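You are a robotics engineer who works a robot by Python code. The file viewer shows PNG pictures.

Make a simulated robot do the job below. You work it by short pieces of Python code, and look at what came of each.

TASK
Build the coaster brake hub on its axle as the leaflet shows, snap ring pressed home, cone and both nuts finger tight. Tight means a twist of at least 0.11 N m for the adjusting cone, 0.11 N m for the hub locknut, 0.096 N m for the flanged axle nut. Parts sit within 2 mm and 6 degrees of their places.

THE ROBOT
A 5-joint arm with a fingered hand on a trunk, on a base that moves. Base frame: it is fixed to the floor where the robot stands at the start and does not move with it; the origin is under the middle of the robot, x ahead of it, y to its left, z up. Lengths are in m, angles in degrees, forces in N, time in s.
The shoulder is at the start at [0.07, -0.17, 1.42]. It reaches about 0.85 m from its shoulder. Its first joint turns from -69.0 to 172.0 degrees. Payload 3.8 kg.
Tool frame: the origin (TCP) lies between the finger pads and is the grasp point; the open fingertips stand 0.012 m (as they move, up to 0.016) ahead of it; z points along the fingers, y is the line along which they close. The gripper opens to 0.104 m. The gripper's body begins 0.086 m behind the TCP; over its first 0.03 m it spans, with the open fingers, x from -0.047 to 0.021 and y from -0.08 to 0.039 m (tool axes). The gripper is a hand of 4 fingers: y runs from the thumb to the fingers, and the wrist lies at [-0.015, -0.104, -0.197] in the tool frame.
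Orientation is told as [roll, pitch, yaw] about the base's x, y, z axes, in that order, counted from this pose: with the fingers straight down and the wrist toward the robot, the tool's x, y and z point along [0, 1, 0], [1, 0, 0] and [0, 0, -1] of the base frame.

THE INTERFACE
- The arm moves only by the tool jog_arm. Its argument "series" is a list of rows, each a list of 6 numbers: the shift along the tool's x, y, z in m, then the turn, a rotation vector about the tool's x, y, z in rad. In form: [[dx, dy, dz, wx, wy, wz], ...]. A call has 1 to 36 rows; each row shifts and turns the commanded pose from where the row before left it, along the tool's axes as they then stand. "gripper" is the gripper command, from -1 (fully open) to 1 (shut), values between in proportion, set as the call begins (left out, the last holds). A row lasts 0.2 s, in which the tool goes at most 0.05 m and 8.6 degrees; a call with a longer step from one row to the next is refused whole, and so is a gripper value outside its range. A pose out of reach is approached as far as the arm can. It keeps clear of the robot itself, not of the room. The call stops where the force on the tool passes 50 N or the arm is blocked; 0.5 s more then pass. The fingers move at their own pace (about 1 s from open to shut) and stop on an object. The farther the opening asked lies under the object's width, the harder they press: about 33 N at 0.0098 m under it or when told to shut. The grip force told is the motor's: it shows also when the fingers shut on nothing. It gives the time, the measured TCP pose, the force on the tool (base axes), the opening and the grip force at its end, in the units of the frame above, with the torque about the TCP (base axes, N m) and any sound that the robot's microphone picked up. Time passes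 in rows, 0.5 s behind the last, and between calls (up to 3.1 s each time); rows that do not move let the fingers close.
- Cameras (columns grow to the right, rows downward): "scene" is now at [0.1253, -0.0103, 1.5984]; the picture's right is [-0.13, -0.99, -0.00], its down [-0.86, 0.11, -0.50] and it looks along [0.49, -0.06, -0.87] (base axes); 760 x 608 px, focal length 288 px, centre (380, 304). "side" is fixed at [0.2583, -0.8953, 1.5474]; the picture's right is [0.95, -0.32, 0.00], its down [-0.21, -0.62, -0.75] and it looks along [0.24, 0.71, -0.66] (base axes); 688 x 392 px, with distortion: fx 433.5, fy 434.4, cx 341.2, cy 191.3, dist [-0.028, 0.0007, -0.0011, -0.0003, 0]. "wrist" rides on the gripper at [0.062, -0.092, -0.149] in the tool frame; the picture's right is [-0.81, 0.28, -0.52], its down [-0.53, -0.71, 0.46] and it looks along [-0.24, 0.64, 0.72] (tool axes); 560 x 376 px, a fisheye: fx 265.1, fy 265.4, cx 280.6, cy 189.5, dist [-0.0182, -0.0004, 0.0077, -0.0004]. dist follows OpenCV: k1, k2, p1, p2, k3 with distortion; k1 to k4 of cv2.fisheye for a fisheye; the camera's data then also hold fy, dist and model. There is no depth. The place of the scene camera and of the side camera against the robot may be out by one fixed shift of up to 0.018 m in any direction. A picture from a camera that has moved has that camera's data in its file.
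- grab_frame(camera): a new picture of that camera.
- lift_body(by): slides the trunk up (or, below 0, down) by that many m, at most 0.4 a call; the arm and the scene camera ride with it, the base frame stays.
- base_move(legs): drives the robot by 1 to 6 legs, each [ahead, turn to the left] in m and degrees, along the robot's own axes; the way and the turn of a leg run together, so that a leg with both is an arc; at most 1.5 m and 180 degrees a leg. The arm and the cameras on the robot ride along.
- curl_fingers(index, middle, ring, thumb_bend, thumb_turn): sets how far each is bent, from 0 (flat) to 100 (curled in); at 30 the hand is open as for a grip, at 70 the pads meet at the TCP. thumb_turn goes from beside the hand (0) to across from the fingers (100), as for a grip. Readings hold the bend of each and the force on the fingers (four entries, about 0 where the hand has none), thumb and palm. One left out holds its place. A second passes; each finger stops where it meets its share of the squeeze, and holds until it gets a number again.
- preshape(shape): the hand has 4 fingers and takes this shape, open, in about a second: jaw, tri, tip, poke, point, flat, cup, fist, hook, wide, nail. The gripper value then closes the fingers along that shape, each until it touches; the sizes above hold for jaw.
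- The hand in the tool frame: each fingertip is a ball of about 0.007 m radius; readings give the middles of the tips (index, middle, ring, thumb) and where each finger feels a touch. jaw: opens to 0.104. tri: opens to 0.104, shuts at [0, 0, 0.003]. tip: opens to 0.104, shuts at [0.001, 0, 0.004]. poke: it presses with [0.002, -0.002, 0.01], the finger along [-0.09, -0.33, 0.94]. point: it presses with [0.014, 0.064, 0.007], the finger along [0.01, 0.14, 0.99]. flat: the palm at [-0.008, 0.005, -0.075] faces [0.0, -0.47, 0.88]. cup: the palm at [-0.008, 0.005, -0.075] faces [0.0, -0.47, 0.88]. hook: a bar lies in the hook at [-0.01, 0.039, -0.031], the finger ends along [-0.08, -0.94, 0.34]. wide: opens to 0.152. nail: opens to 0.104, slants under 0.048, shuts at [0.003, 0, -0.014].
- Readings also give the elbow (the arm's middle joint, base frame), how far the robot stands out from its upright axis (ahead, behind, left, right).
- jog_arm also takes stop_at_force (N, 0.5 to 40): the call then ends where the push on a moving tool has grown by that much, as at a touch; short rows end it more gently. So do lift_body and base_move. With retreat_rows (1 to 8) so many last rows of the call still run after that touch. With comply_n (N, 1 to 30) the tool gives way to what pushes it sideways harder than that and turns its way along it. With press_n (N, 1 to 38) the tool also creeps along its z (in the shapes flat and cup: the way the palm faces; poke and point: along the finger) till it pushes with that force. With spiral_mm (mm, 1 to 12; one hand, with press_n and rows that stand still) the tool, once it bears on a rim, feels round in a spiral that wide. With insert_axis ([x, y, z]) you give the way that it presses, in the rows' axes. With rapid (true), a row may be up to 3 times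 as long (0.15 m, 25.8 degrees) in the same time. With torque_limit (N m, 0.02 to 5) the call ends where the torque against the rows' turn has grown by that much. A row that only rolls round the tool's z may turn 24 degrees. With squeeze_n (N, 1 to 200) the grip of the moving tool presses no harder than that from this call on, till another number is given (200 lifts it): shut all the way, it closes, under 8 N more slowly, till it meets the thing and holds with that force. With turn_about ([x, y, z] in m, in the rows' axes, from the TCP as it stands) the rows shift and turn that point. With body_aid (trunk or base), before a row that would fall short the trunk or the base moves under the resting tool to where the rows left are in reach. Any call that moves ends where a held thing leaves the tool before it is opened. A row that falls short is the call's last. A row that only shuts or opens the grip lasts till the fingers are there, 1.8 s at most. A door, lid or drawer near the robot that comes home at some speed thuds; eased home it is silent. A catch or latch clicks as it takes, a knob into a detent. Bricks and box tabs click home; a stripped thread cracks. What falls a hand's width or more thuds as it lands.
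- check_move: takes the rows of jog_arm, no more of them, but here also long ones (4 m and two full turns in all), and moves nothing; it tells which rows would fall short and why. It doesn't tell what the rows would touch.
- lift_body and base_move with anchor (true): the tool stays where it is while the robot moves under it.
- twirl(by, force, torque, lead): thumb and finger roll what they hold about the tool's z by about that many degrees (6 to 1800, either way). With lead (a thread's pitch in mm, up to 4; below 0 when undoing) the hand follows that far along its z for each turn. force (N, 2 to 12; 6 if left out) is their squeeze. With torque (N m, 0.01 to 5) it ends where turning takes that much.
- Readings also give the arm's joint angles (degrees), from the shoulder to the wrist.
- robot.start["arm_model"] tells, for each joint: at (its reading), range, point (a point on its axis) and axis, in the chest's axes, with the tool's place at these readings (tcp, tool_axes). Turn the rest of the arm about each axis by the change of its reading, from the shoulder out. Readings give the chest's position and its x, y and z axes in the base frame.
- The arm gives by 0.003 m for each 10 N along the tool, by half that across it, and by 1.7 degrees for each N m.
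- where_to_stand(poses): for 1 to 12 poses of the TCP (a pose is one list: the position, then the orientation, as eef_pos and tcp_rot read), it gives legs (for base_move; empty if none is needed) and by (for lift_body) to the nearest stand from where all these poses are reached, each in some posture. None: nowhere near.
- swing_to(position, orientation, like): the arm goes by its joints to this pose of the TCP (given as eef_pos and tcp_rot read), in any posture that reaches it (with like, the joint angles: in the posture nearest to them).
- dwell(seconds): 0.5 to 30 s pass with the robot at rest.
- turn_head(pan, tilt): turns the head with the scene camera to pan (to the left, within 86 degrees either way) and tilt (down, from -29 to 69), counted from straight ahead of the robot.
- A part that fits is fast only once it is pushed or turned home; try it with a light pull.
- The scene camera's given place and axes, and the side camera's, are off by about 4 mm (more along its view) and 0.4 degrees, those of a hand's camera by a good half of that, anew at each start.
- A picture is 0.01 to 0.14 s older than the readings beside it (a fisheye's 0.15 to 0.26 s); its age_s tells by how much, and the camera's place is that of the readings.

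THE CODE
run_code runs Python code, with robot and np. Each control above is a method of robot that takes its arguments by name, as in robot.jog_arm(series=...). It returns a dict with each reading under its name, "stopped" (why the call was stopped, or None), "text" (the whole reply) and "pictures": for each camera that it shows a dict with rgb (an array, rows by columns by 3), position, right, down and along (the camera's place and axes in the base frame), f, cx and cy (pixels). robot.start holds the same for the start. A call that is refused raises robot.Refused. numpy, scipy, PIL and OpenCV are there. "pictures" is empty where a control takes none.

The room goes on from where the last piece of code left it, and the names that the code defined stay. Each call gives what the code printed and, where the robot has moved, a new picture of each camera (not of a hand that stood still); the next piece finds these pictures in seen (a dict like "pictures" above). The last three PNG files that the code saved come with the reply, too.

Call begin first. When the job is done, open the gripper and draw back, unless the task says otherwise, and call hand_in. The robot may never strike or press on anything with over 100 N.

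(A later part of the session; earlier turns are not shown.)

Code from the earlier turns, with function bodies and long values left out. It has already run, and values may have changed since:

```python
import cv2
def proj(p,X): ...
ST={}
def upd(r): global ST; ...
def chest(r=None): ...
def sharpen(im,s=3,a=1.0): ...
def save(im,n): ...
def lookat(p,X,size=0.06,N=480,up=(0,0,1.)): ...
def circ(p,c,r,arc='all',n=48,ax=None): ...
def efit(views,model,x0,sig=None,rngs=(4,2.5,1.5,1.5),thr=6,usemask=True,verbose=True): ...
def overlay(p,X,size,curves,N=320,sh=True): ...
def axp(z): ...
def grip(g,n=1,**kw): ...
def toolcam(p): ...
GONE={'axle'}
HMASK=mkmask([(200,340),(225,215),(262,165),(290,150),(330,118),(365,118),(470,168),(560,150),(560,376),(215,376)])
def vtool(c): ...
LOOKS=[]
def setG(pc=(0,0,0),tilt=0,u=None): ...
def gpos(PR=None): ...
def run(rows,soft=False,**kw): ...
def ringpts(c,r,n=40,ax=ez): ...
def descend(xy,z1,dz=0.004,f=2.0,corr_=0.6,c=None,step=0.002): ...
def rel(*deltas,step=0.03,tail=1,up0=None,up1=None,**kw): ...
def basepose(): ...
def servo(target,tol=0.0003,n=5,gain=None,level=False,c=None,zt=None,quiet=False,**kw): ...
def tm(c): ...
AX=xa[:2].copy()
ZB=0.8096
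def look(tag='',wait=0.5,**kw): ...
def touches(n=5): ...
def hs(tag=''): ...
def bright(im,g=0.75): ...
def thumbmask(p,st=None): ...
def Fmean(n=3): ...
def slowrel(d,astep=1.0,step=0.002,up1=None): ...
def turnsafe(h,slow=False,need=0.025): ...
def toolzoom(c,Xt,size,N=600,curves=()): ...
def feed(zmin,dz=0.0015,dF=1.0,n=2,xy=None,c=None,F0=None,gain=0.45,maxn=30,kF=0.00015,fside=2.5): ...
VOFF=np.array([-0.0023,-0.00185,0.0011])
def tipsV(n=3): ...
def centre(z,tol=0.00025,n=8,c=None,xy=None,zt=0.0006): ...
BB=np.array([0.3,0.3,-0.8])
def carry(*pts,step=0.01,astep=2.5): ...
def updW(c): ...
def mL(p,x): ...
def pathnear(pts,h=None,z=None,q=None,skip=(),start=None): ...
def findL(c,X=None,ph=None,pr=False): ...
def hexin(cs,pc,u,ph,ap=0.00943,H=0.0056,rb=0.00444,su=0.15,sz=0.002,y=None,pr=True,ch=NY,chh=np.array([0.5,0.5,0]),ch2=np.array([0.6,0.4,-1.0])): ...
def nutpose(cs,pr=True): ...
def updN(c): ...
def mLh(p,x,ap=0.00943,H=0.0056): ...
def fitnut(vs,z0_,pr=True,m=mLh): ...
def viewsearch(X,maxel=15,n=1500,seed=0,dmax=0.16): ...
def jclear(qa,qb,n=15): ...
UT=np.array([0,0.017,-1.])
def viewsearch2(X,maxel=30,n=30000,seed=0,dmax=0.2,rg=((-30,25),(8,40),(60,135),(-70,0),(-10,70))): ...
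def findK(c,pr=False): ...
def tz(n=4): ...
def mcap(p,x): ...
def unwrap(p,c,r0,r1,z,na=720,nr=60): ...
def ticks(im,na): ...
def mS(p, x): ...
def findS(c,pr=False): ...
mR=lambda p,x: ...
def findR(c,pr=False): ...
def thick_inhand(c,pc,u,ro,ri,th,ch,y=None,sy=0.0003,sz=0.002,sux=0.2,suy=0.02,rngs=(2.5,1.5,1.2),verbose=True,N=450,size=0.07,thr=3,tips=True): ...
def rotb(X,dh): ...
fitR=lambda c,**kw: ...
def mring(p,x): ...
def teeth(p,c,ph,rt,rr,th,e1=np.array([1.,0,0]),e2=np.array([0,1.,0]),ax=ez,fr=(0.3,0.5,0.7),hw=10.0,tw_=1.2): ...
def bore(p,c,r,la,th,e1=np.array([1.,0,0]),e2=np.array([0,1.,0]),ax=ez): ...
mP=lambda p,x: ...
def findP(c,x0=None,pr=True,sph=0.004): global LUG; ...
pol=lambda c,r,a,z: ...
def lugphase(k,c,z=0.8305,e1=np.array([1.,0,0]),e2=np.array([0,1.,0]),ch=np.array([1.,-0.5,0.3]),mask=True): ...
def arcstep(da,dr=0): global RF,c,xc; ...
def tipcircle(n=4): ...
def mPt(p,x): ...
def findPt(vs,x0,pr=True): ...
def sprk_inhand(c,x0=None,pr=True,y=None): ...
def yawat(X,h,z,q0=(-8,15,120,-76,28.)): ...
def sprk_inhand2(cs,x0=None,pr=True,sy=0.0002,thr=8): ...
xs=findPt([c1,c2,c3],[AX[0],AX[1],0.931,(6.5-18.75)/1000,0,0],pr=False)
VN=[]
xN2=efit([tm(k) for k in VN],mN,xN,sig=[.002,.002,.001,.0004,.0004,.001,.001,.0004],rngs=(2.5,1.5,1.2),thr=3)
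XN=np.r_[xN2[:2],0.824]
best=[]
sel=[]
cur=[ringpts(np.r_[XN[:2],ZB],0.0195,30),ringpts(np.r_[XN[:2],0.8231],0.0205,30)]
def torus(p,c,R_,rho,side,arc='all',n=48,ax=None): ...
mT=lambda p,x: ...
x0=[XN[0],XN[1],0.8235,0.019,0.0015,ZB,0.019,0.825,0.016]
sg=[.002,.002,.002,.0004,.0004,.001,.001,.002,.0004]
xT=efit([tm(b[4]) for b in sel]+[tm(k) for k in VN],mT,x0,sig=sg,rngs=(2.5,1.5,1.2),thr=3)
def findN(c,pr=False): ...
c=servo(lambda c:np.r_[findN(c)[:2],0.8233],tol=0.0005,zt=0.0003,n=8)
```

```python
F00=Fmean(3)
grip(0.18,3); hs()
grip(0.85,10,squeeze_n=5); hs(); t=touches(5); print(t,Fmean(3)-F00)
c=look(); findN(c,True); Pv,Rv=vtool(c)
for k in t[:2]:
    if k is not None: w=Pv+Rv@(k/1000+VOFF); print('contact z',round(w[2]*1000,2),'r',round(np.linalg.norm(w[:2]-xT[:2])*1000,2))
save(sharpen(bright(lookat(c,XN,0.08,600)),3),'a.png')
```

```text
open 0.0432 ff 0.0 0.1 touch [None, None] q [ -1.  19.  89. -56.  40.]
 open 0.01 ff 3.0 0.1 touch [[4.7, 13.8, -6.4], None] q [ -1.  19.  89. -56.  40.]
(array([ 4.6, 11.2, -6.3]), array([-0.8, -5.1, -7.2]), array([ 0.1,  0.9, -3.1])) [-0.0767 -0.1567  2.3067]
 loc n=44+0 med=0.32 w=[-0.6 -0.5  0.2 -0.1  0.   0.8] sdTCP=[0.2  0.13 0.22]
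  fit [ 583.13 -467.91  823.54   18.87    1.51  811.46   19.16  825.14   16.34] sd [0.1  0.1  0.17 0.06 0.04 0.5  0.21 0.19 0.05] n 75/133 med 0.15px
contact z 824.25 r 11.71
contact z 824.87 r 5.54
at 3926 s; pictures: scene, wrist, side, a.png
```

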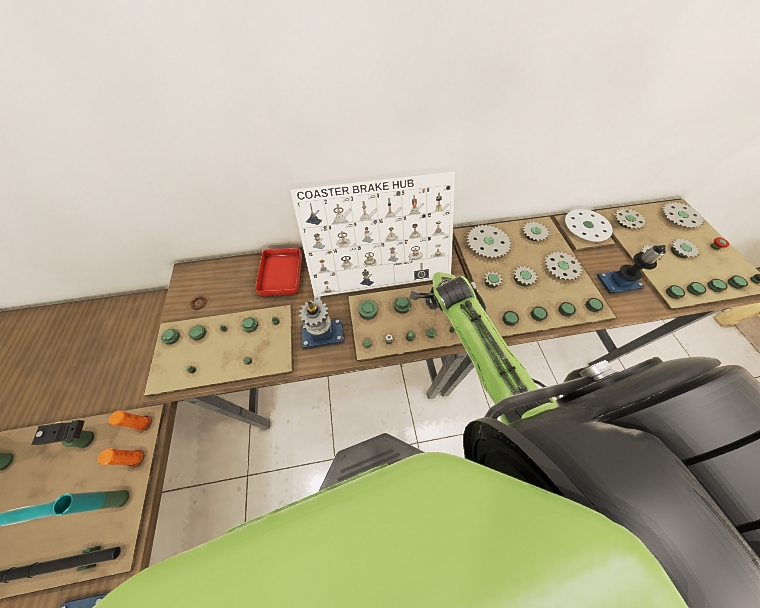

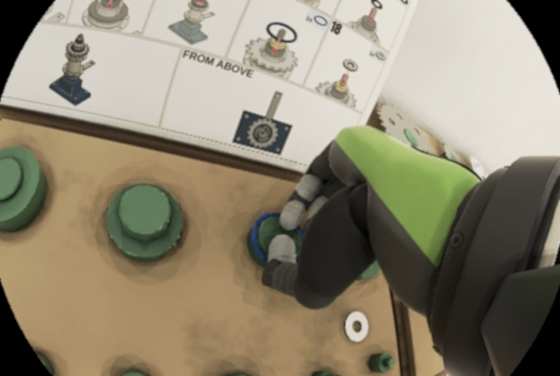

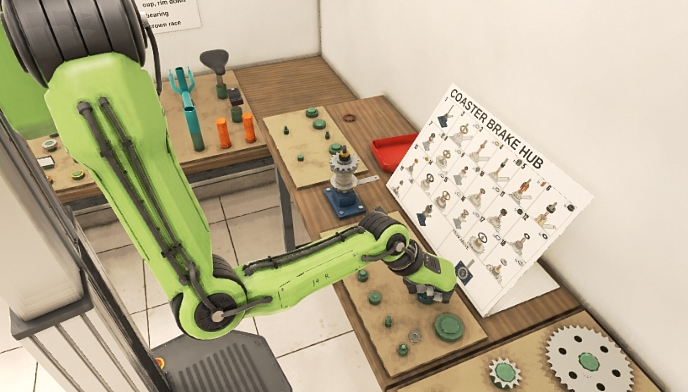

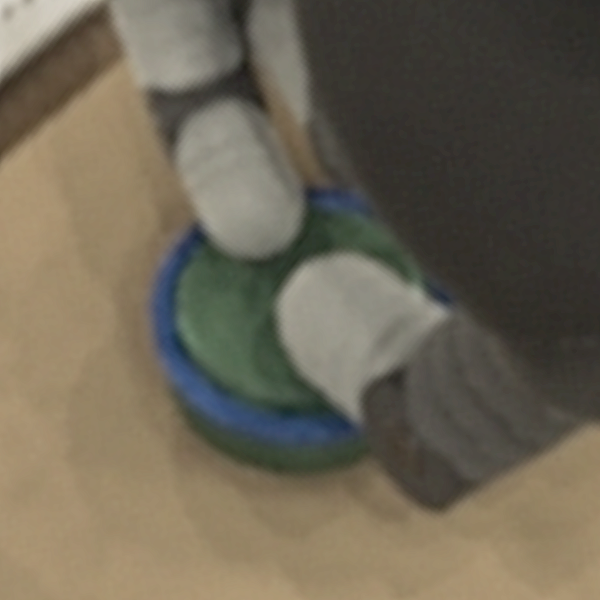

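```python
rel((0,0,0.006),step=0.002); grip(0.08,6); hs()
c=servo(lambda c:np.r_[findN(c)[:2],0.829],tol=0.0006,n=2,level=True); findN(c,True)
rel((0,0,-0.006),step=0.0015,stop_at_force=1.5)
c=servo(lambda c:np.r_[findN(c)[:2],0.8220],tol=0.0005,zt=0.0003,n=8); hs()
F00=Fmean(3)
grip(0.18,3); hs()
grip(0.36,8,squeeze_n=4); hs(); t=touches(4); print(t,Fmean(3)-F00)
c=look(); findN(c,True); Pv,Rv=vtool(c)
for k in t[:2]:
    if k is not None: w=Pv+Rv@(k/1000+VOFF); print('contact z',round(w[2]*1000,2),'r',round(np.linalg.norm(w[:2]-xT[:2])*1000,2))
save(sharpen(bright(lookat(c,XN,0.08,600)),3),'a.png')
```

```text
open 0.048 ff 0.0 0.0 touch [None, None] q [ -1.  20.  90. -58.  40.]
  servo 0: err mm [-0.39  0.54 -0.65] tilt deg [-0.23 -0.09] n 43 F [0.2, 0.1, -0.6] ('target', array([ 583.3, -468.2,  829. ]))
  servo 1: err mm [-0.53 -0.26 -0.42] tilt deg [-0.24 -0.15] n 43 F [0.5, 0.1, 0.4] ('target', array([ 583.4, -468.2,  829. ]))
  fit [ 583.38 -468.18  823.54   18.91    1.52  811.14   19.19  825.07   16.17] sd [0.08 0.09 0.17 0.04 0.04 0.51 0.21 0.18 0.05] n 110/133 med 0.14px
  servo 0: err mm [ 1.05  0.1  -2.19] tilt deg [-0.2  -0.28] n 40 F [-0.2, -0.4, -0.3] ('target', array([ 583.3, -468.1,  822. ]))
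  servo 1: err mm [-0.42  0.13  0.26] tilt deg [-0.16 -0.19] n 39 F [-0.5, -0.5, -0.3] ('target', array([ 583.3, -468.1,  822. ]))
 open 0.048 ff 0.1 0.0 touch [None, None] q [ -1.  19.  89. -56.  39.]
 open 0.0432 ff 0.0 0.0 touch [None, None] q [ -1.  19.  89. -56.  39.]
 open 0.0353 ff 3.9 4.0 touch [[0.2, 19.9, -8.0], [1.1, -20.2, -8.6]] q [ -1.  19.  89. -56.  39.]
(array([ 0.4, 19.7, -8. ]), array([  1.2, -19.9,  -8.1]), array([ 0.1,  0.1, -0.4])) [-0.3533  0.4667  1.6033]
 loc n=44+0 med=0.29 w=[-1.3  1.1  0.5  2.   0.2  2. ] sdTCP=[0.2  0.13 0.22]
  fit [ 583.88 -468.29  823.86   18.86    1.53  810.36   19.17  824.39   16.19] sd [0.09 0.09 0.17 0.05 0.04 0.49 0.21 0.18 0.04] n 90/133 med 0.12px
contact z 823.53 r 19.42
contact z 823.9 r 20.21
at 3942 s; pictures: scene, wrist, side, a.png
```

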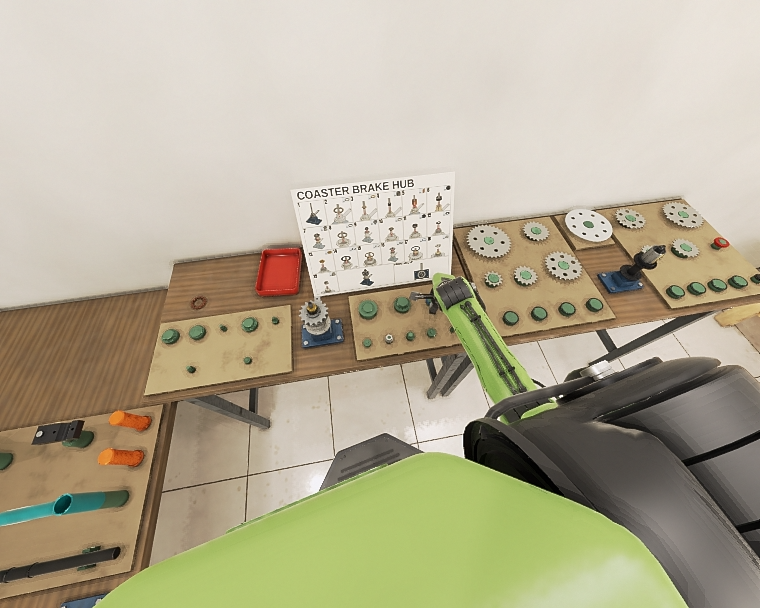

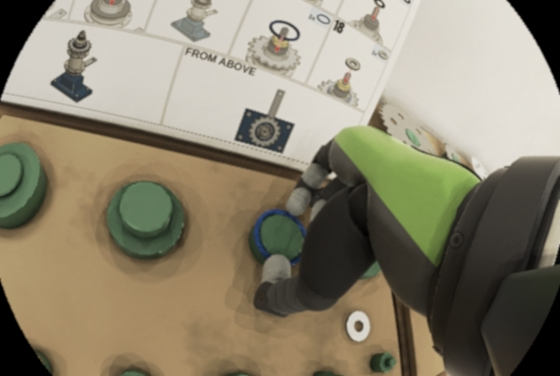

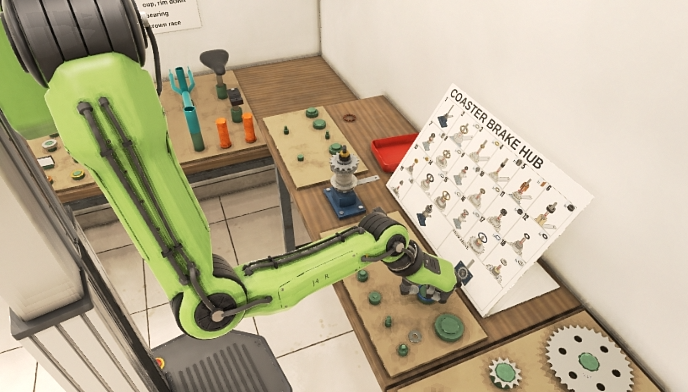

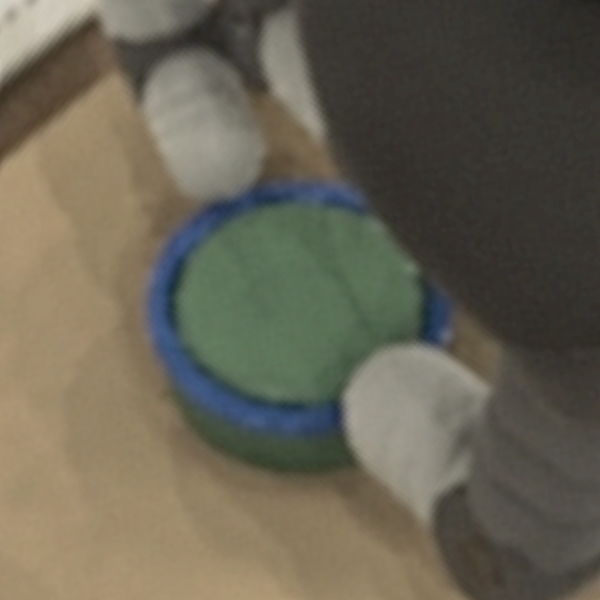

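```python
grip(0.85,4,squeeze_n=5); hs()
slowrel((0,0,0.002),step=0.001); hs(); slowrel((0,0,0.003),step=0.001); hs()
def snap_inhand(c,x0=None,pr=True,sy=0.0003,ch=BB,size=0.07):
    tc=toolcam(c); M=thumbmask(c).copy()
    for t,rr in zip(np.array(c['raw']['st']['fingertips'])+VOFF,(0.0078,0.0078,0.0078,0.009)):
        uv=proj(tc,t[None])[0]; cv2.circle(M,(int(round(uv[0])),int(round(uv[1]))),int(np.ceil(rr/np.linalg.norm(t-tc['position'])*265)),0,-1)
    tc['mask']=M
    def m(p,x):
        ax=np.array([x[3]*100,x[4]*100,-1.]); ax/=np.linalg.norm(ax)
        return [(torus(p,x[:3],0.0189,0.0015+x[5],s,'all',64,ax),ch) for s in (1,-1)]
    x=efit([tc],m,np.r_[XNH if x0 is None else x0,0],sig=[.002,sy,.002,.002,.0002,.0002],rngs=(2.5,1.5,1.2),thr=3,verbose=False)
    if pr: print('  snap',np.round(x[:3]*1000,2),'u',np.round(x[3:5]*100,3),'dr',round(x[5]*1000,2))
    return x[:5],toolzoom(c,x[:3],size,500,[cv[0] for cv,ch_ in m(tc,x)])
XNH=np.array([-0.0007,-0.002,-0.007,0.0006,0.0])
c=look(verbose=False); a=snap_inhand(c); print(touches(4))
robot.dwell(seconds=12); c=look(verbose=False); b=snap_inhand(c); hs()
rel((0,0,0.008),(0,0,-0.008),(0,0,0.008),(0,0,-0.008),(0,0,0.008),(0,0,-0.008),step=0.008); c=look(verbose=False); d=snap_inhand(c); hs()
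save(np.hstack([a[1],b[1],d[1]]),'a.png')
```

```text
open 0.0347 ff 4.5 4.2 touch [[-0.3, 20.5, -7.7], [-0.3, -19.4, -7.5]] q [ -1.  19.  89. -56.  39.]
 open 0.0345 ff 3.7 3.7 touch [[-0.8, 21.0, -6.5], [-1.6, -20.4, -7.1]] q [ -1.  19.  89. -56.  39.]
 open 0.0345 ff 3.7 3.7 touch [[-0.6, 20.0, -7.5], [-1.3, -20.0, -7.0]] q [ -1.  20.  90. -57.  40.]
  snap [-1.01 -1.76 -6.77] u [0.076 0.018] dr 0.09
(array([-1. , 19.8, -6.7]), array([ -0.9, -20.2,  -6.6]), array([-0.2,  0. ,  0.1]))
  snap [-0.69 -1.55 -6.53] u [0.077 0.014] dr 0.1
 open 0.0345 ff 4.9 4.9 touch [[0.1, 21.4, -7.1], [0.4, -20.1, -6.9]] q [ -1.  20.  90. -57.  40.]
  snap [-1.02 -1.69 -6.65] u [0.082 0.01 ] dr 0.06
 open 0.0345 ff 4.9 4.7 touch [[-0.9, 20.3, -6.4], [-0.6, -20.2, -6.9]] q [ -1.  20.  89. -57.  40.]
at 3962 s; pictures: scene, wrist, side, a.png
```

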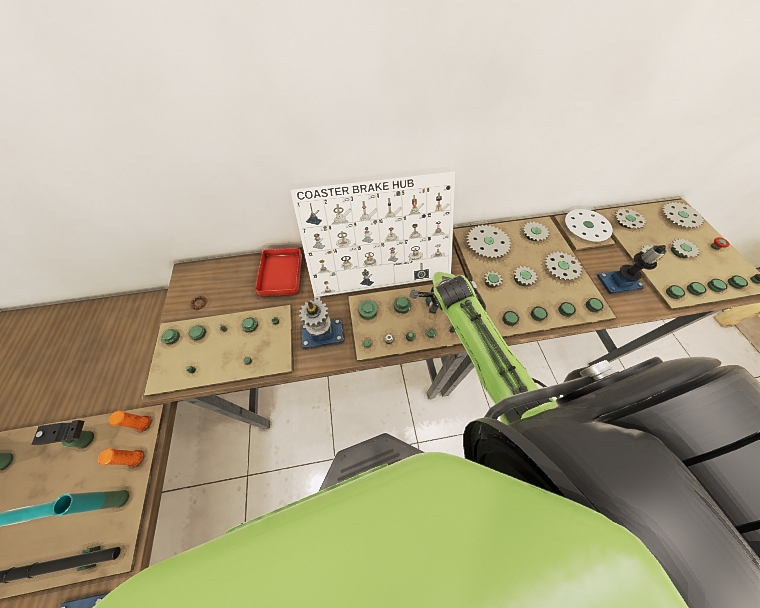

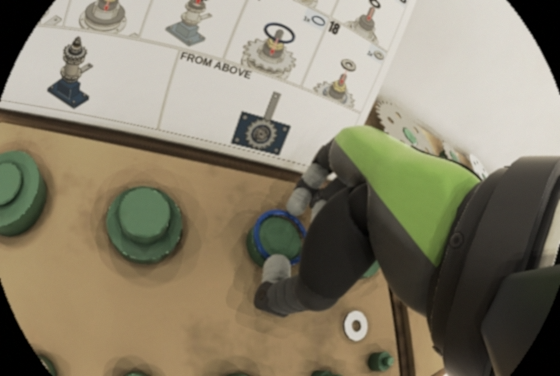

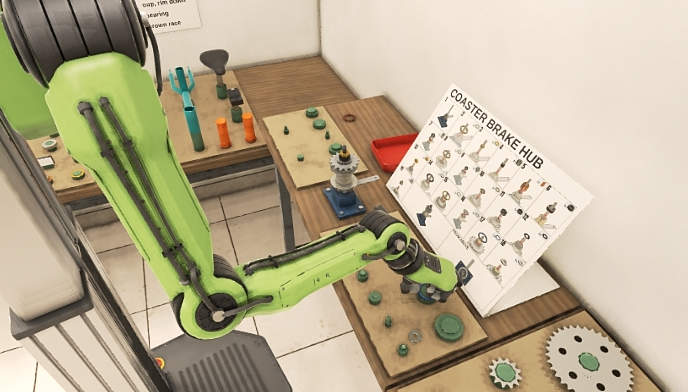

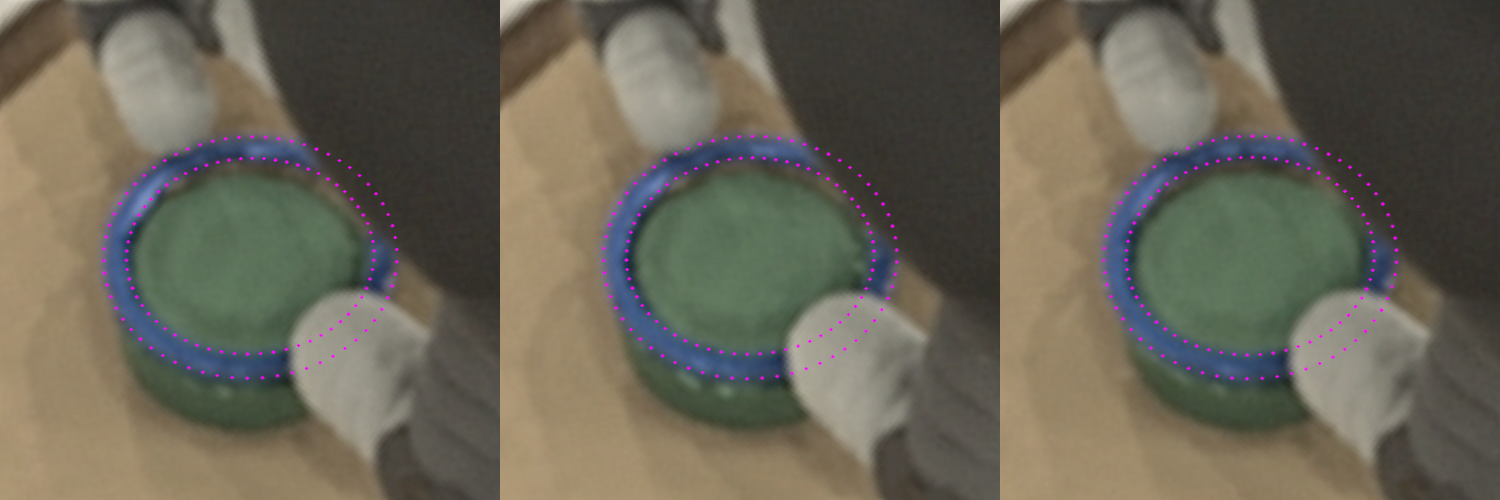

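```python
XNH=d[0].copy(); GONE.add('snap')
setG(XNH[:3],u=(0.08,0.012,-1))
bx,by,bh=basepose(); X=np.array([0.50,-0.42,0.975]); print([np.round(rotb(X,d_),3) for d_ in (0,10,20,42.5-bh)])
pathnear([(0.583,-0.468,0.86),X])
carry((0.583,-0.468,0.86),step=0.005,astep=1.5); c=look(verbose=False); snap_inhand(c); hs()
carry(X,step=0.007,astep=1.5); c=look(verbose=False); snap_inhand(c); hs()
r=upd(robot.lift_body(by=float(1.40-chest()[0][2]),stop_at_force=25)); print(r['stopped'],gpos()); hs()
turnsafe(42.5,slow=True); print(basepose(),gpos()); hs()
c=look(); a=snap_inhand(c); save(a[1],'a.png')
```

```text
[array([ 0.5  , -0.42 ,  0.975]), array([ 0.521, -0.339,  0.975]), array([ 0.527, -0.255,  0.975]), array([ 0.519, -0.178,  0.975])]
[ 0.583 -0.468  0.86 ] q [ -2.  21.  97. -63.  43.] yaw -21 cond 3.8 err 0.0 {'pegN': -1}
[ 0.5   -0.42   0.975] q [-10.  20. 131. -88.  41.] yaw -17 cond 4.0 err 0.0 {}
  snap [-1.05 -1.45 -6.23] u [0.085 0.019] dr 0.07
 open 0.0345 ff 4.9 4.8 touch [[-1.4, 19.9, -7.0], [-0.4, -20.0, -7.0]] q [ -2.  21.  97. -63.  43.]
  snap [-1.03 -1.18 -5.86] u [0.098 0.028] dr 0.06
 open 0.0345 ff 4.8 4.7 touch [[-1.1, 19.8, -7.0], [-1.4, -19.7, -6.0]] q [-10.  21. 131. -87.  42.]
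None (array([ 0.4986, -0.4227,  1.0041]), array([-0.002 ,  0.0001,  1.    ]))
 open 0.0341 ff 4.7 4.5 touch [[-2.1, 20.0, -6.9], [0.2, -20.7, -6.9]] q [-10.  21. 131. -87.  42.]
turn clear 0.044
(np.float64(0.0453), np.float64(-0.2627), np.float64(42.63328364611572)) (array([ 0.5197, -0.1786,  1.0045]), array([-0.0036, -0.0012,  1.    ]))
 open 0.0331 ff 3.9 3.8 touch [[-0.7, 19.9, -6.6], [0.3, -20.7, -6.8]] q [-10.  21. 131. -87.  42.]
 loc n=49+0 med=0.62 w=[-0.8 -1.   0.1  1.7  0.9  0.3] sdTCP=[0.18 0.17 0.17]
  snap [-0.3  -1.81 -6.2 ] u [ 0.052 -0.029] dr 0.14
at 3977 s; pictures: scene, wrist, side, a.png
```

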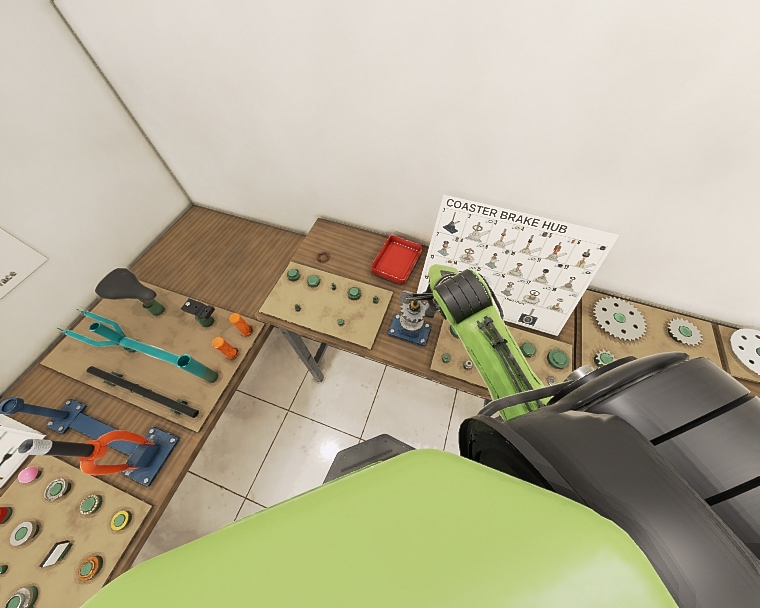

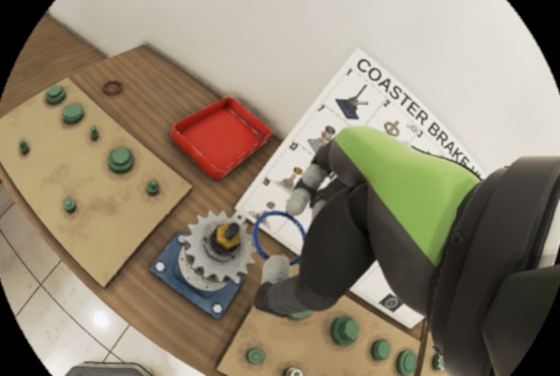

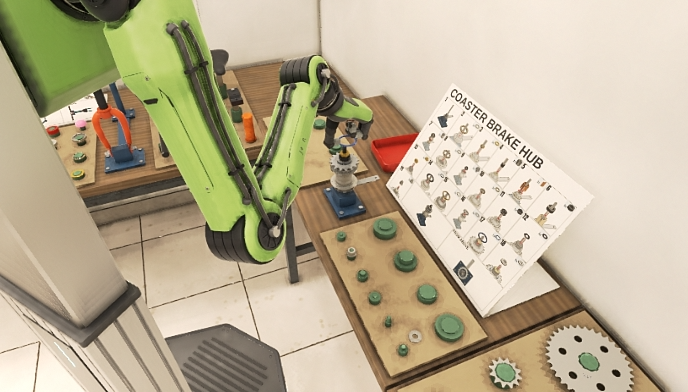

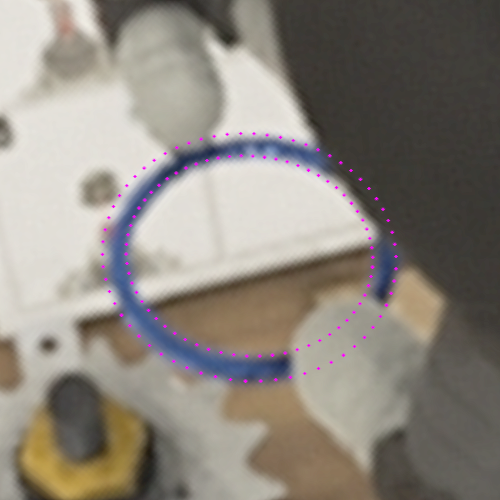

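```python
setG((-0.0008,-0.002,-0.0062),u=(0.08,0.005,-1))
slowrel(axp(0.992)-gpos(vtool(c))[0],step=0.004,astep=1.5)
c=servo(axp(0.98),tol=0.0008,n=2,level=True)
c=descend(AX,0.9425,dz=0.009,f=2.0,c=c); hs(); t=touches(6); print(t)
XNH[1]=(t[0][1]+t[1][1])/2000+VOFF[1]
c2=look(verbose=False)
a=snap_inhand(c,sy=0.0002); b=snap_inhand(c2,sy=0.0002,ch=np.array([0.5,0.3,-0.8]))
save(np.hstack([a[1],b[1]]),'a.png')
```

```text
servo 0: err mm [ -0.2    0.06 -12.16] tilt deg [ 0.05 -0.45] n 42 F [0.7, 0.1, 0.8] 
  servo 1: err mm [-0.36  0.44 -0.56] tilt deg [-0.09  0.01] n 43 F [-0.4, 0.2, 0.3] 
  z 971.5 xy err [ 0.02 -0.48] F [-0.1, -0.6, -0.1] ff [3.9, 0.0, 0.0, 0.0, 3.8, 0.0] open 0.0331
  z 962.5 xy err [ 0.54 -0.41] F [-0.4, 0.4, 0.5] ff [4.8, 0.1, 0.0, 0.1, 4.9, 0.0] open 0.0342
  z 954.1 xy err [-0.01  0.17] F [-0.1, 0.0, -0.3] ff [5.1, 0.1, 0.0, 0.1, 5.1, 0.0] open 0.0341
  z 945.2 xy err [-0.06  0.04] F [0.0, -0.5, 0.6] ff [5.0, 0.0, 0.1, 0.1, 5.1, 0.1] open 0.0341
  z 942.8 xy err [-0.2  -0.51] F [0.7, 0.7, -0.6] ff [5.1, 0.0, 0.1, 0.0, 5.1, 0.0] open 0.0341
 open 0.0341 ff 5.1 5.1 touch [[-1.2, 20.1, -6.7], [0.3, -20.5, -7.6]] q [ -9.  14. 118. -73.  31.]
(array([-1. , 20.3, -7. ]), array([ -0. , -20.1,  -6.8]), array([0. , 0.2, 0.1]))
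  snap [-0.49 -1.77 -6.24] u [0.046 0.01 ] dr 0.0
  snap [-0.67 -1.66 -6.44] u [0.104 0.005] dr 0.06
at 3994 s; pictures: scene, wrist, side, a.png
```

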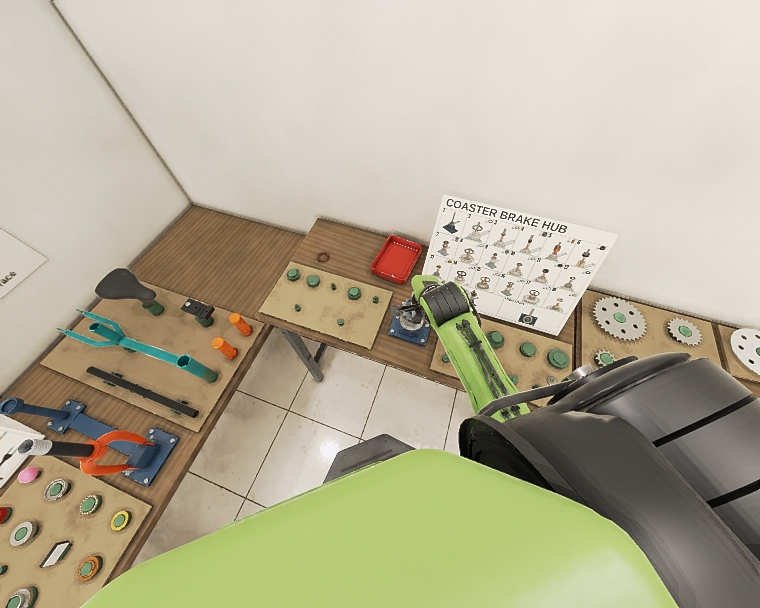

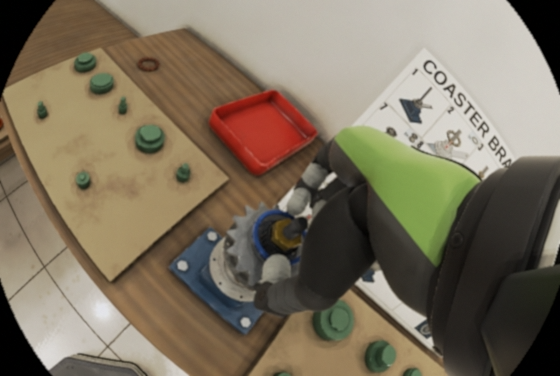

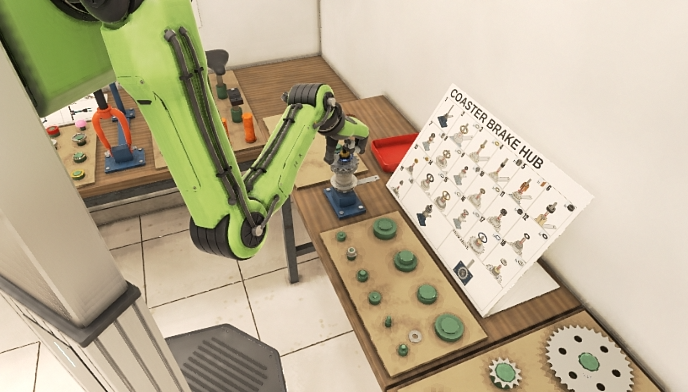

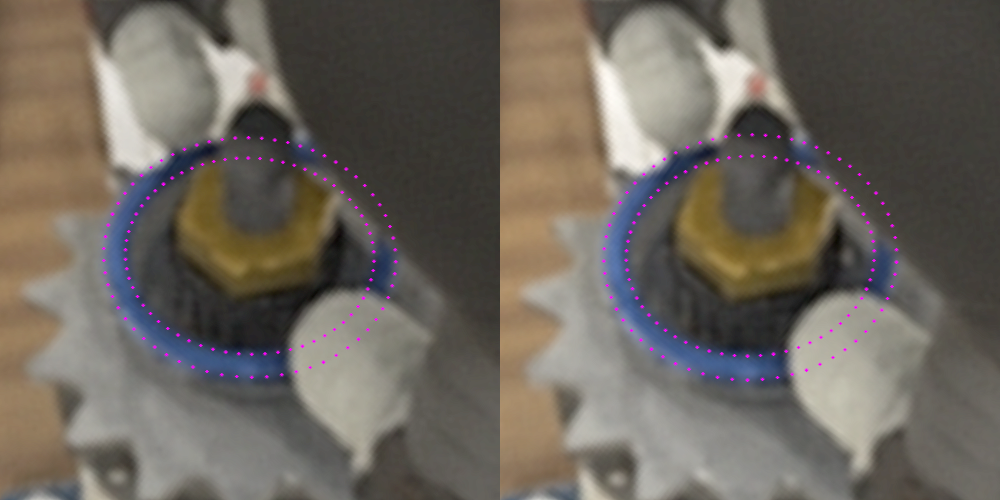

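```python
setG((-0.0006,-0.00175,-0.00635),u=(0.08,0.005,-1))
c=centre(0.939,tol=0.0003,zt=0.0008,n=5); F0=Fmean(6)
c=feed(0.9305,dz=0.0008,dF=1.0,F0=F0,c=c,n=3)
a=snap_inhand(c,sy=0.0002,ch=np.array([0.5,0.3,-0.8])); hs()
save(np.hstack([a[1],sharpen(bright(lookat(c,axp(0.935),0.06,500),0.6),3)]),'a.png')
```

```text
centred in 3 err [ 0.16  0.18 -0.46] tilt [-0.02 -0.04] F [0.7, -0.3, 1.2] ff 5.0 4.9
  z 939.35 off axis [-0.15 -0.25] dF [ 0.04 -0.15  0.06] ff 4.8 4.8 0.0344
  z 937.89 off axis [ 0.08 -0.21] dF [-0.01 -0.11  0.15] ff 5.2 5.2 0.0344
  z 936.34 off axis [-0.49 -0.69] dF [ 0.13 -0.06  0.08] ff 5.2 5.0 0.0344
  z 935.53 off axis [-0.14 -0.35] dF [-0.3  -0.07 -0.02] ff 3.8 3.7 0.0342
  z 934.89 off axis [0.   0.25] dF [ 0.2  -0.19  0.1 ] ff 3.8 3.8 0.0342
  z 933.74 off axis [0.09 0.21] dF [ 0.22 -0.05  0.14] ff 5.0 5.1 0.0343
  z 933.71 off axis [0.07 0.18] dF [-0.03  0.   -0.06] ff 5.1 5.0 0.0343
  z 932.53 off axis [0.08 0.21] dF [-0.4  -0.07  0.06] ff 5.0 5.1 0.0343
  z 931.55 off axis [0.04 0.29] dF [ 0.11 -0.34  0.31] ff 4.3 4.2 0.0344
  z 931.59 off axis [0.03 0.22] dF [-0.15 -0.32  0.06] ff 4.3 4.3 0.0344
  z 930.78 off axis [0.07 0.19] dF [-0.15  0.06  2.58] ff 6.1 5.7 0.0342
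  snap [-0.59 -1.59 -7.55] u [ 0.083 -0.023] dr -0.06
 open 0.0342 ff 6.1 5.7 touch [[0.5, 20.9, -7.7], [1.3, -20.6, -7.8]] q [-10.  14. 116. -70.  30.]
at 4024 s; pictures: scene, wrist, side, a.png
```

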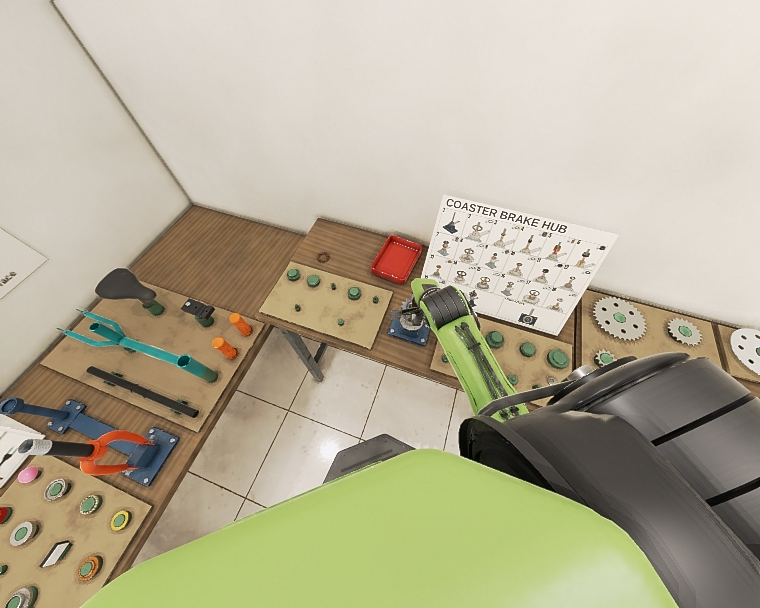

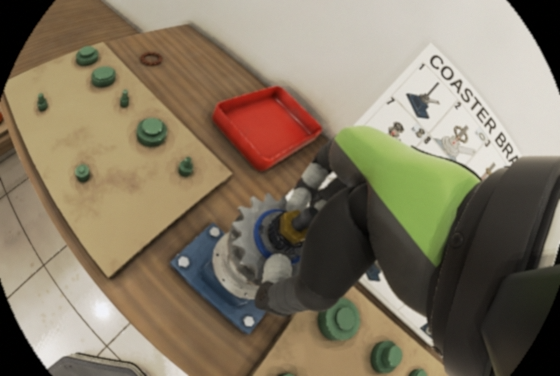

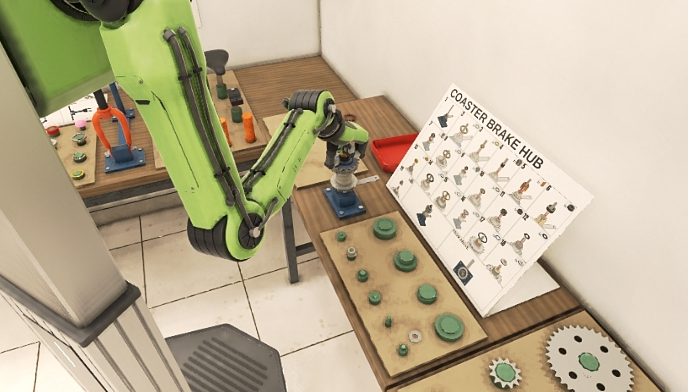

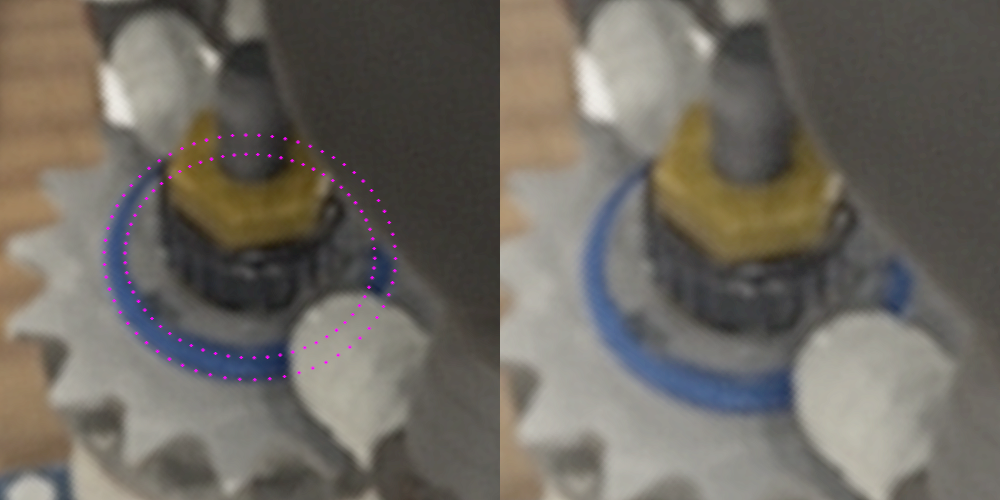

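```python
grip(0.08,6); hs(); c1=look()
rel((0,0,0.01),step=0.003,stop_at_force=3); c2=look()
rel((0,0,0.012),step=0.004,stop_at_force=3); c3=look()
def mTs(p,x):
    ax=np.array([x[3]*100,x[4]*100,1.]); ax/=np.linalg.norm(ax); ch=np.array([0.5,0.3,-0.8])
    return [(torus(p,x[:3],0.0189,0.0015+x[5],1,(-130,130),80,ax),ch),(torus(p,x[:3],0.0189,0.0015+x[5],-1,(-70,70),80,ax),ch)]
def fitsnap(vs,z0=0.932):
    x=efit([tm(k) for k in vs],mTs,[AX[0],AX[1],z0,0,0,0],sig=[.0002,.0002,.002,.0005,.0005,.0002],rngs=(2.5,1.5,1.2),thr=3,verbose=False)
    print('  snap ring off',np.round((x[:2]-AX)*1000,2),'mid z',round(x[2]*1000,2),'tilt',np.round(np.degrees(x[3:5]*100),1),'dr',round(x[5]*1000,2)); return x
for k in (c1,c2,c3): fitsnap([k])
xq=fitsnap([c1,c2,c3]); SN0=[c1,c2,c3]
xs=findPt([c1,c2,c3],xs,pr=False); print('sprocket',np.round((xs[:2]-AX)*1000,2),xs[2],np.degrees(xs[4:]*100))
save(np.hstack([bright(overlay(k,axp(0.933),0.06,[cv[0] for cv,ch in mTs(k,xq)],520),0.7) for k in (c1,c2,c3)]),'a.png')
```

```text
open 0.0483 ff 0.0 0.0 touch [None, None] q [-10.  14. 116. -71.  30.]
 loc n=51+77 med=0.46 w=[-1.4  0.6 -1.   2.4  0.6  0.8] sdTCP=[0.09 0.09 0.16]
 loc n=49+70 med=0.55 w=[-1.2  1.1 -0.   1.6  0.   1.2] sdTCP=[0.09 0.1  0.17]
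 loc n=47+18 med=0.57 w=[-1.1  0.5  0.9  2.7  0.4  2.3] sdTCP=[0.12 0.12 0.19]
  snap ring off [0.01 0.11] mid z 931.94 tilt [-0.9 -1.1] dr 0.0
  snap ring off [0.18 0.11] mid z 931.72 tilt [0.7 0. ] dr 0.1
  snap ring off [ 0.14 -0.  ] mid z 931.88 tilt [ 0.9 -0.1] dr 0.14
  snap ring off [0.36 0.07] mid z 931.5 tilt [ 0.  -0.3] dr 0.1
sprocket [-0.38 -0.45] 0.9301902580363783 [ 0.318  -0.3189]
at 4030 s; pictures: scene, wrist, side, a.png
```

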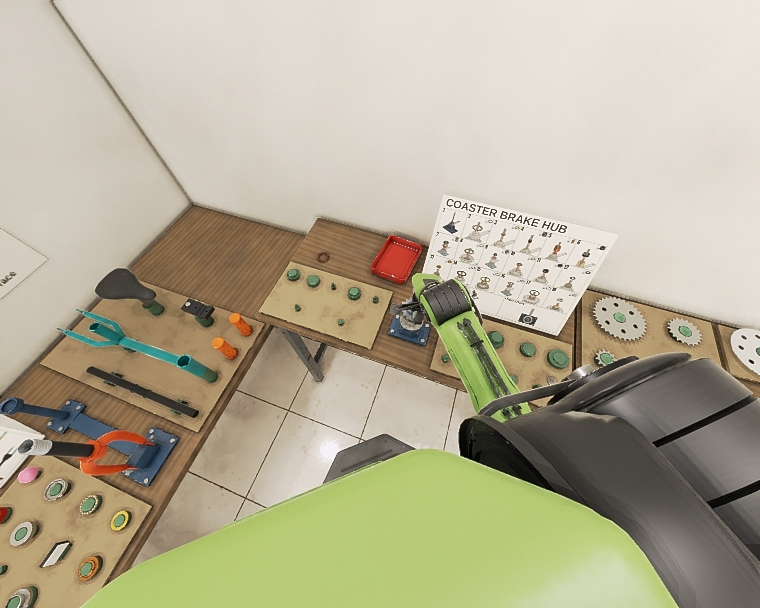

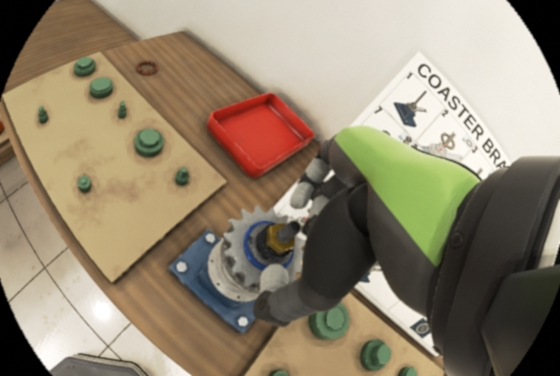

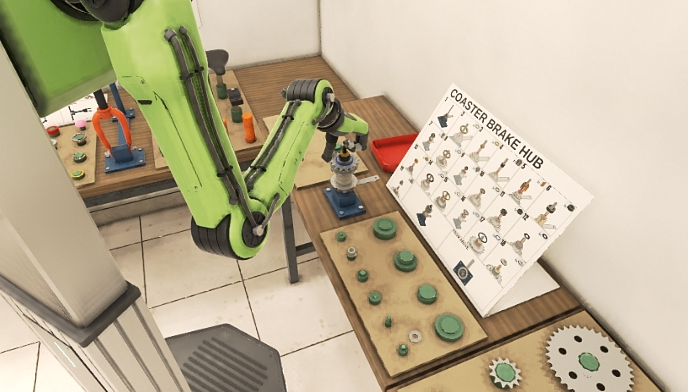

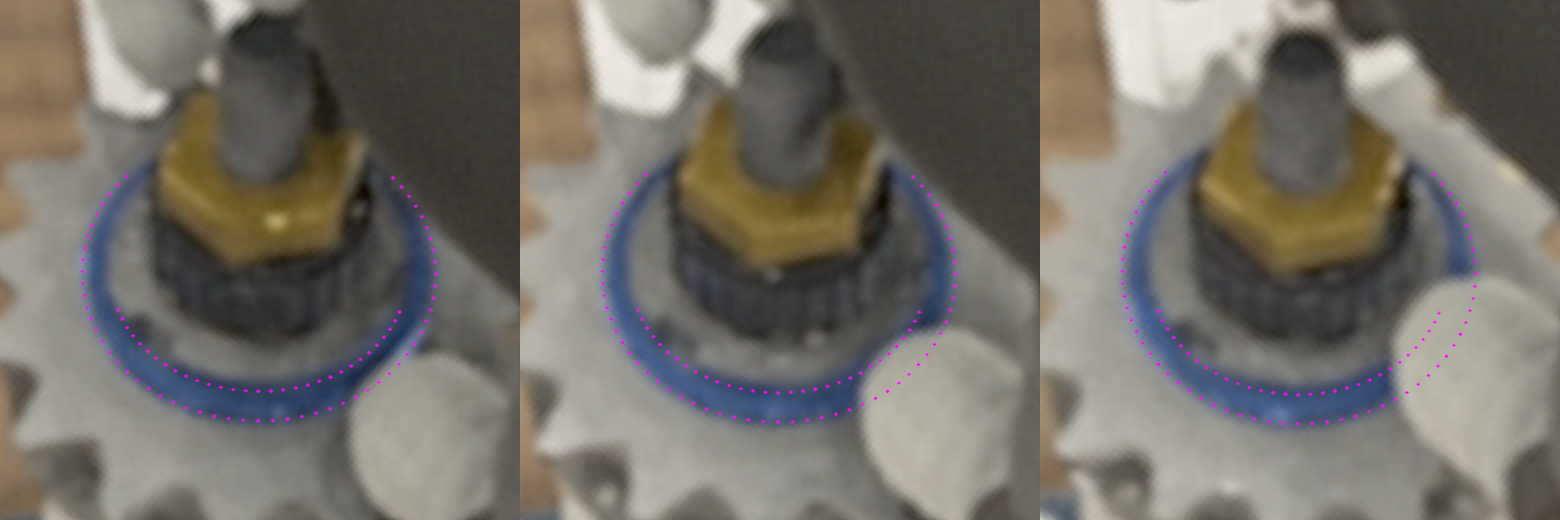

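```python
def tw_world(c=None,n=3):
    A={0:[],1:[],3:[]}; Fs=[]
    for i in range(n):
        r=upd(robot.dwell(seconds=0.5)); t=r.get('touch') or [None]*4; Fs.append(r['mean force'])
        if r.get('sound'): print('SOUND',r['sound'])
        for j in A:
            if t[j] is not None: A[j].append(t[j])
    c=look(wait=0,verbose=False); Pv,Rv=vtool(c); s=''
    for j in A:
        if A[j]: w=Pv+Rv@(np.mean(A[j],0)+VOFF); s+=f' f{j}: r {np.linalg.norm(w[:2]-AX)*1000:.1f} z {w[2]*1000:.1f} |'
    print('  ',s,'ff',ST['finger forces'],'F',np.round(np.mean(Fs,0),1),'G z',round(gpos((Pv,Rv))[0][2]*1000,2),'open',ST['opening']); return c
grip(0.37,6,squeeze_n=200); T=tipsV(3); print(ST['opening'],np.round(T[[0,3]]*1000,1))
setG((-0.0005,(T[0,1]+T[3,1])/2+0.0003,-0.005),u=(0.07,-0.011,-1))
c=servo(axp(0.9385),tol=0.0004,n=5,level=True,zt=0.001)
r=rel((0,0,-0.008),step=0.001,stop_at_force=2,soft=True); c=tw_world()
r=run([[0]*6]*6,press_n=5,soft=True); c=tw_world(); fitsnap([c])
save(sharpen(bright(lookat(c,axp(0.935),0.07,600),0.6),3),'a.png')
```

```text
0.0333 [[  0.4  22.2 -13.5]
 [ -0.4 -25.4 -13.6]]
  servo 0: err mm [  0.67  -0.45 -12.07] tilt deg [-0.77 -0.79] n 53 F [0.3, 0.5, 0.3] 
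  servo 1: err mm [-0.05 -0.06 -0.63] tilt deg [ 0.13 -0.03] n 58 F [0.3, -0.2, 0.0] 
STOPPED stopped in row 9: the force on the tool changed by as much as was asked; the commanded pos None
    f1: r 9.1 z 952.0 | ff [0.0, 2.8, 0.0, 0.1, 0.0, 0.0] F [ 0.7 -1.6  2.2] G z 933.49 open 0.0333
    f1: r 9.0 z 951.3 | ff [0.0, 6.6, 0.0, 0.0, 0.0, 0.1] F [ 2.8 -4.2  5.7] G z 933.25 open 0.0333
  snap ring off [0.06 0.11] mid z 931.71 tilt [-0.  -2.3] dr 0.02
at 4042 s; pictures: scene, wrist, side, a.png
```

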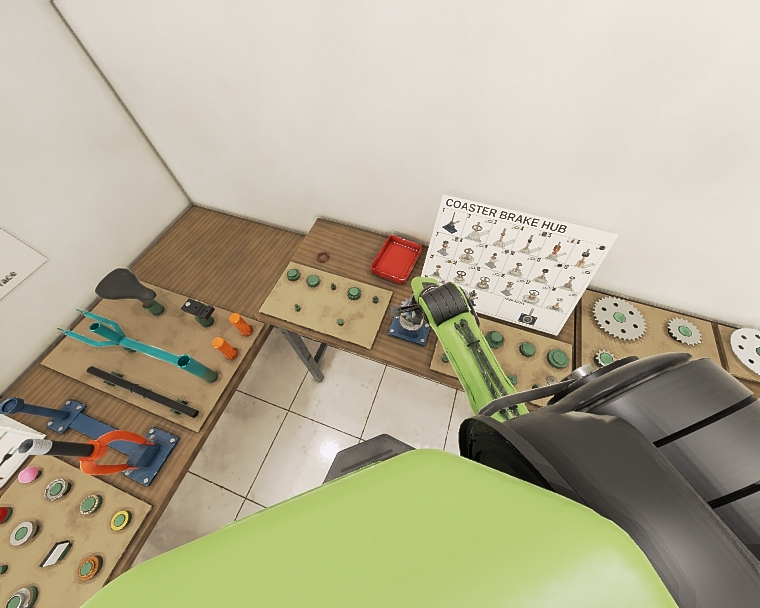

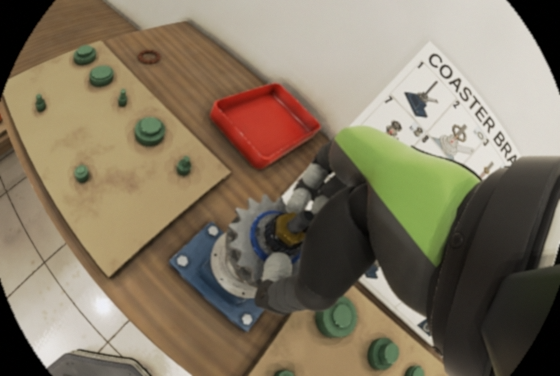

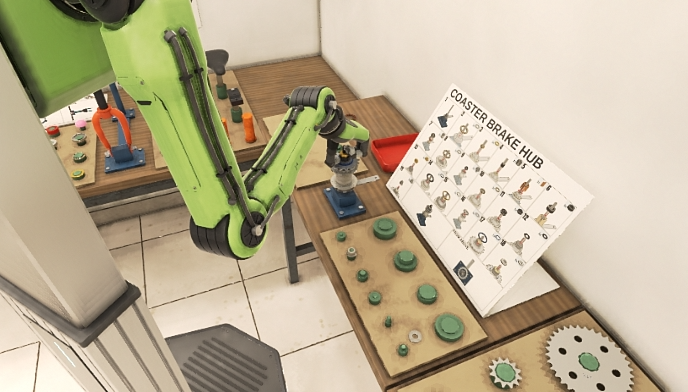

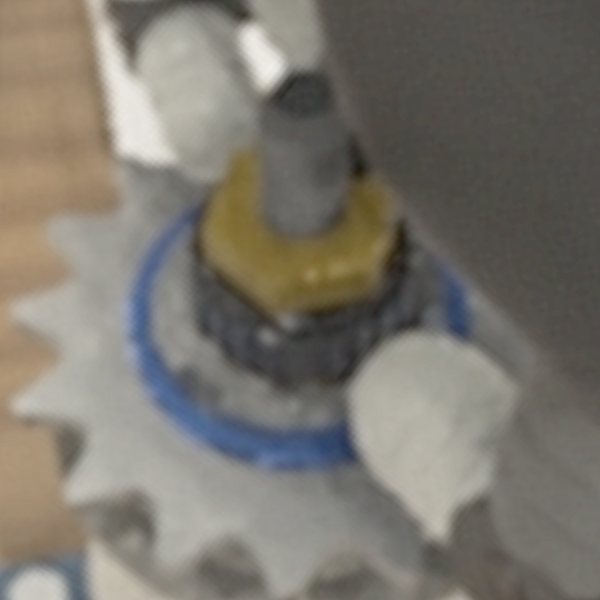

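```python
rel((0,0,0.005),step=0.002); rel((0,0,0.055),step=0.01,stop_at_force=3)
upd(robot.preshape(shape='tri')); grip(0.37,7,squeeze_n=200); A=tipcircle(6)
setG((-0.002,-0.0012,0.0048),u=UT); print(gpos())
```

```text
0.0313 [[6.6, 21.3, 4.8], [-11.3, 20.5, 5.0], [-2.0, -25.8, 3.8]] centre [-1.35 -1.53] r 24.22
(array([ 0.5258, -0.15  ,  0.979 ]), array([ 0.0481, -0.0583,  0.9971]))
at 4053 s; pictures: scene, wrist, side
```

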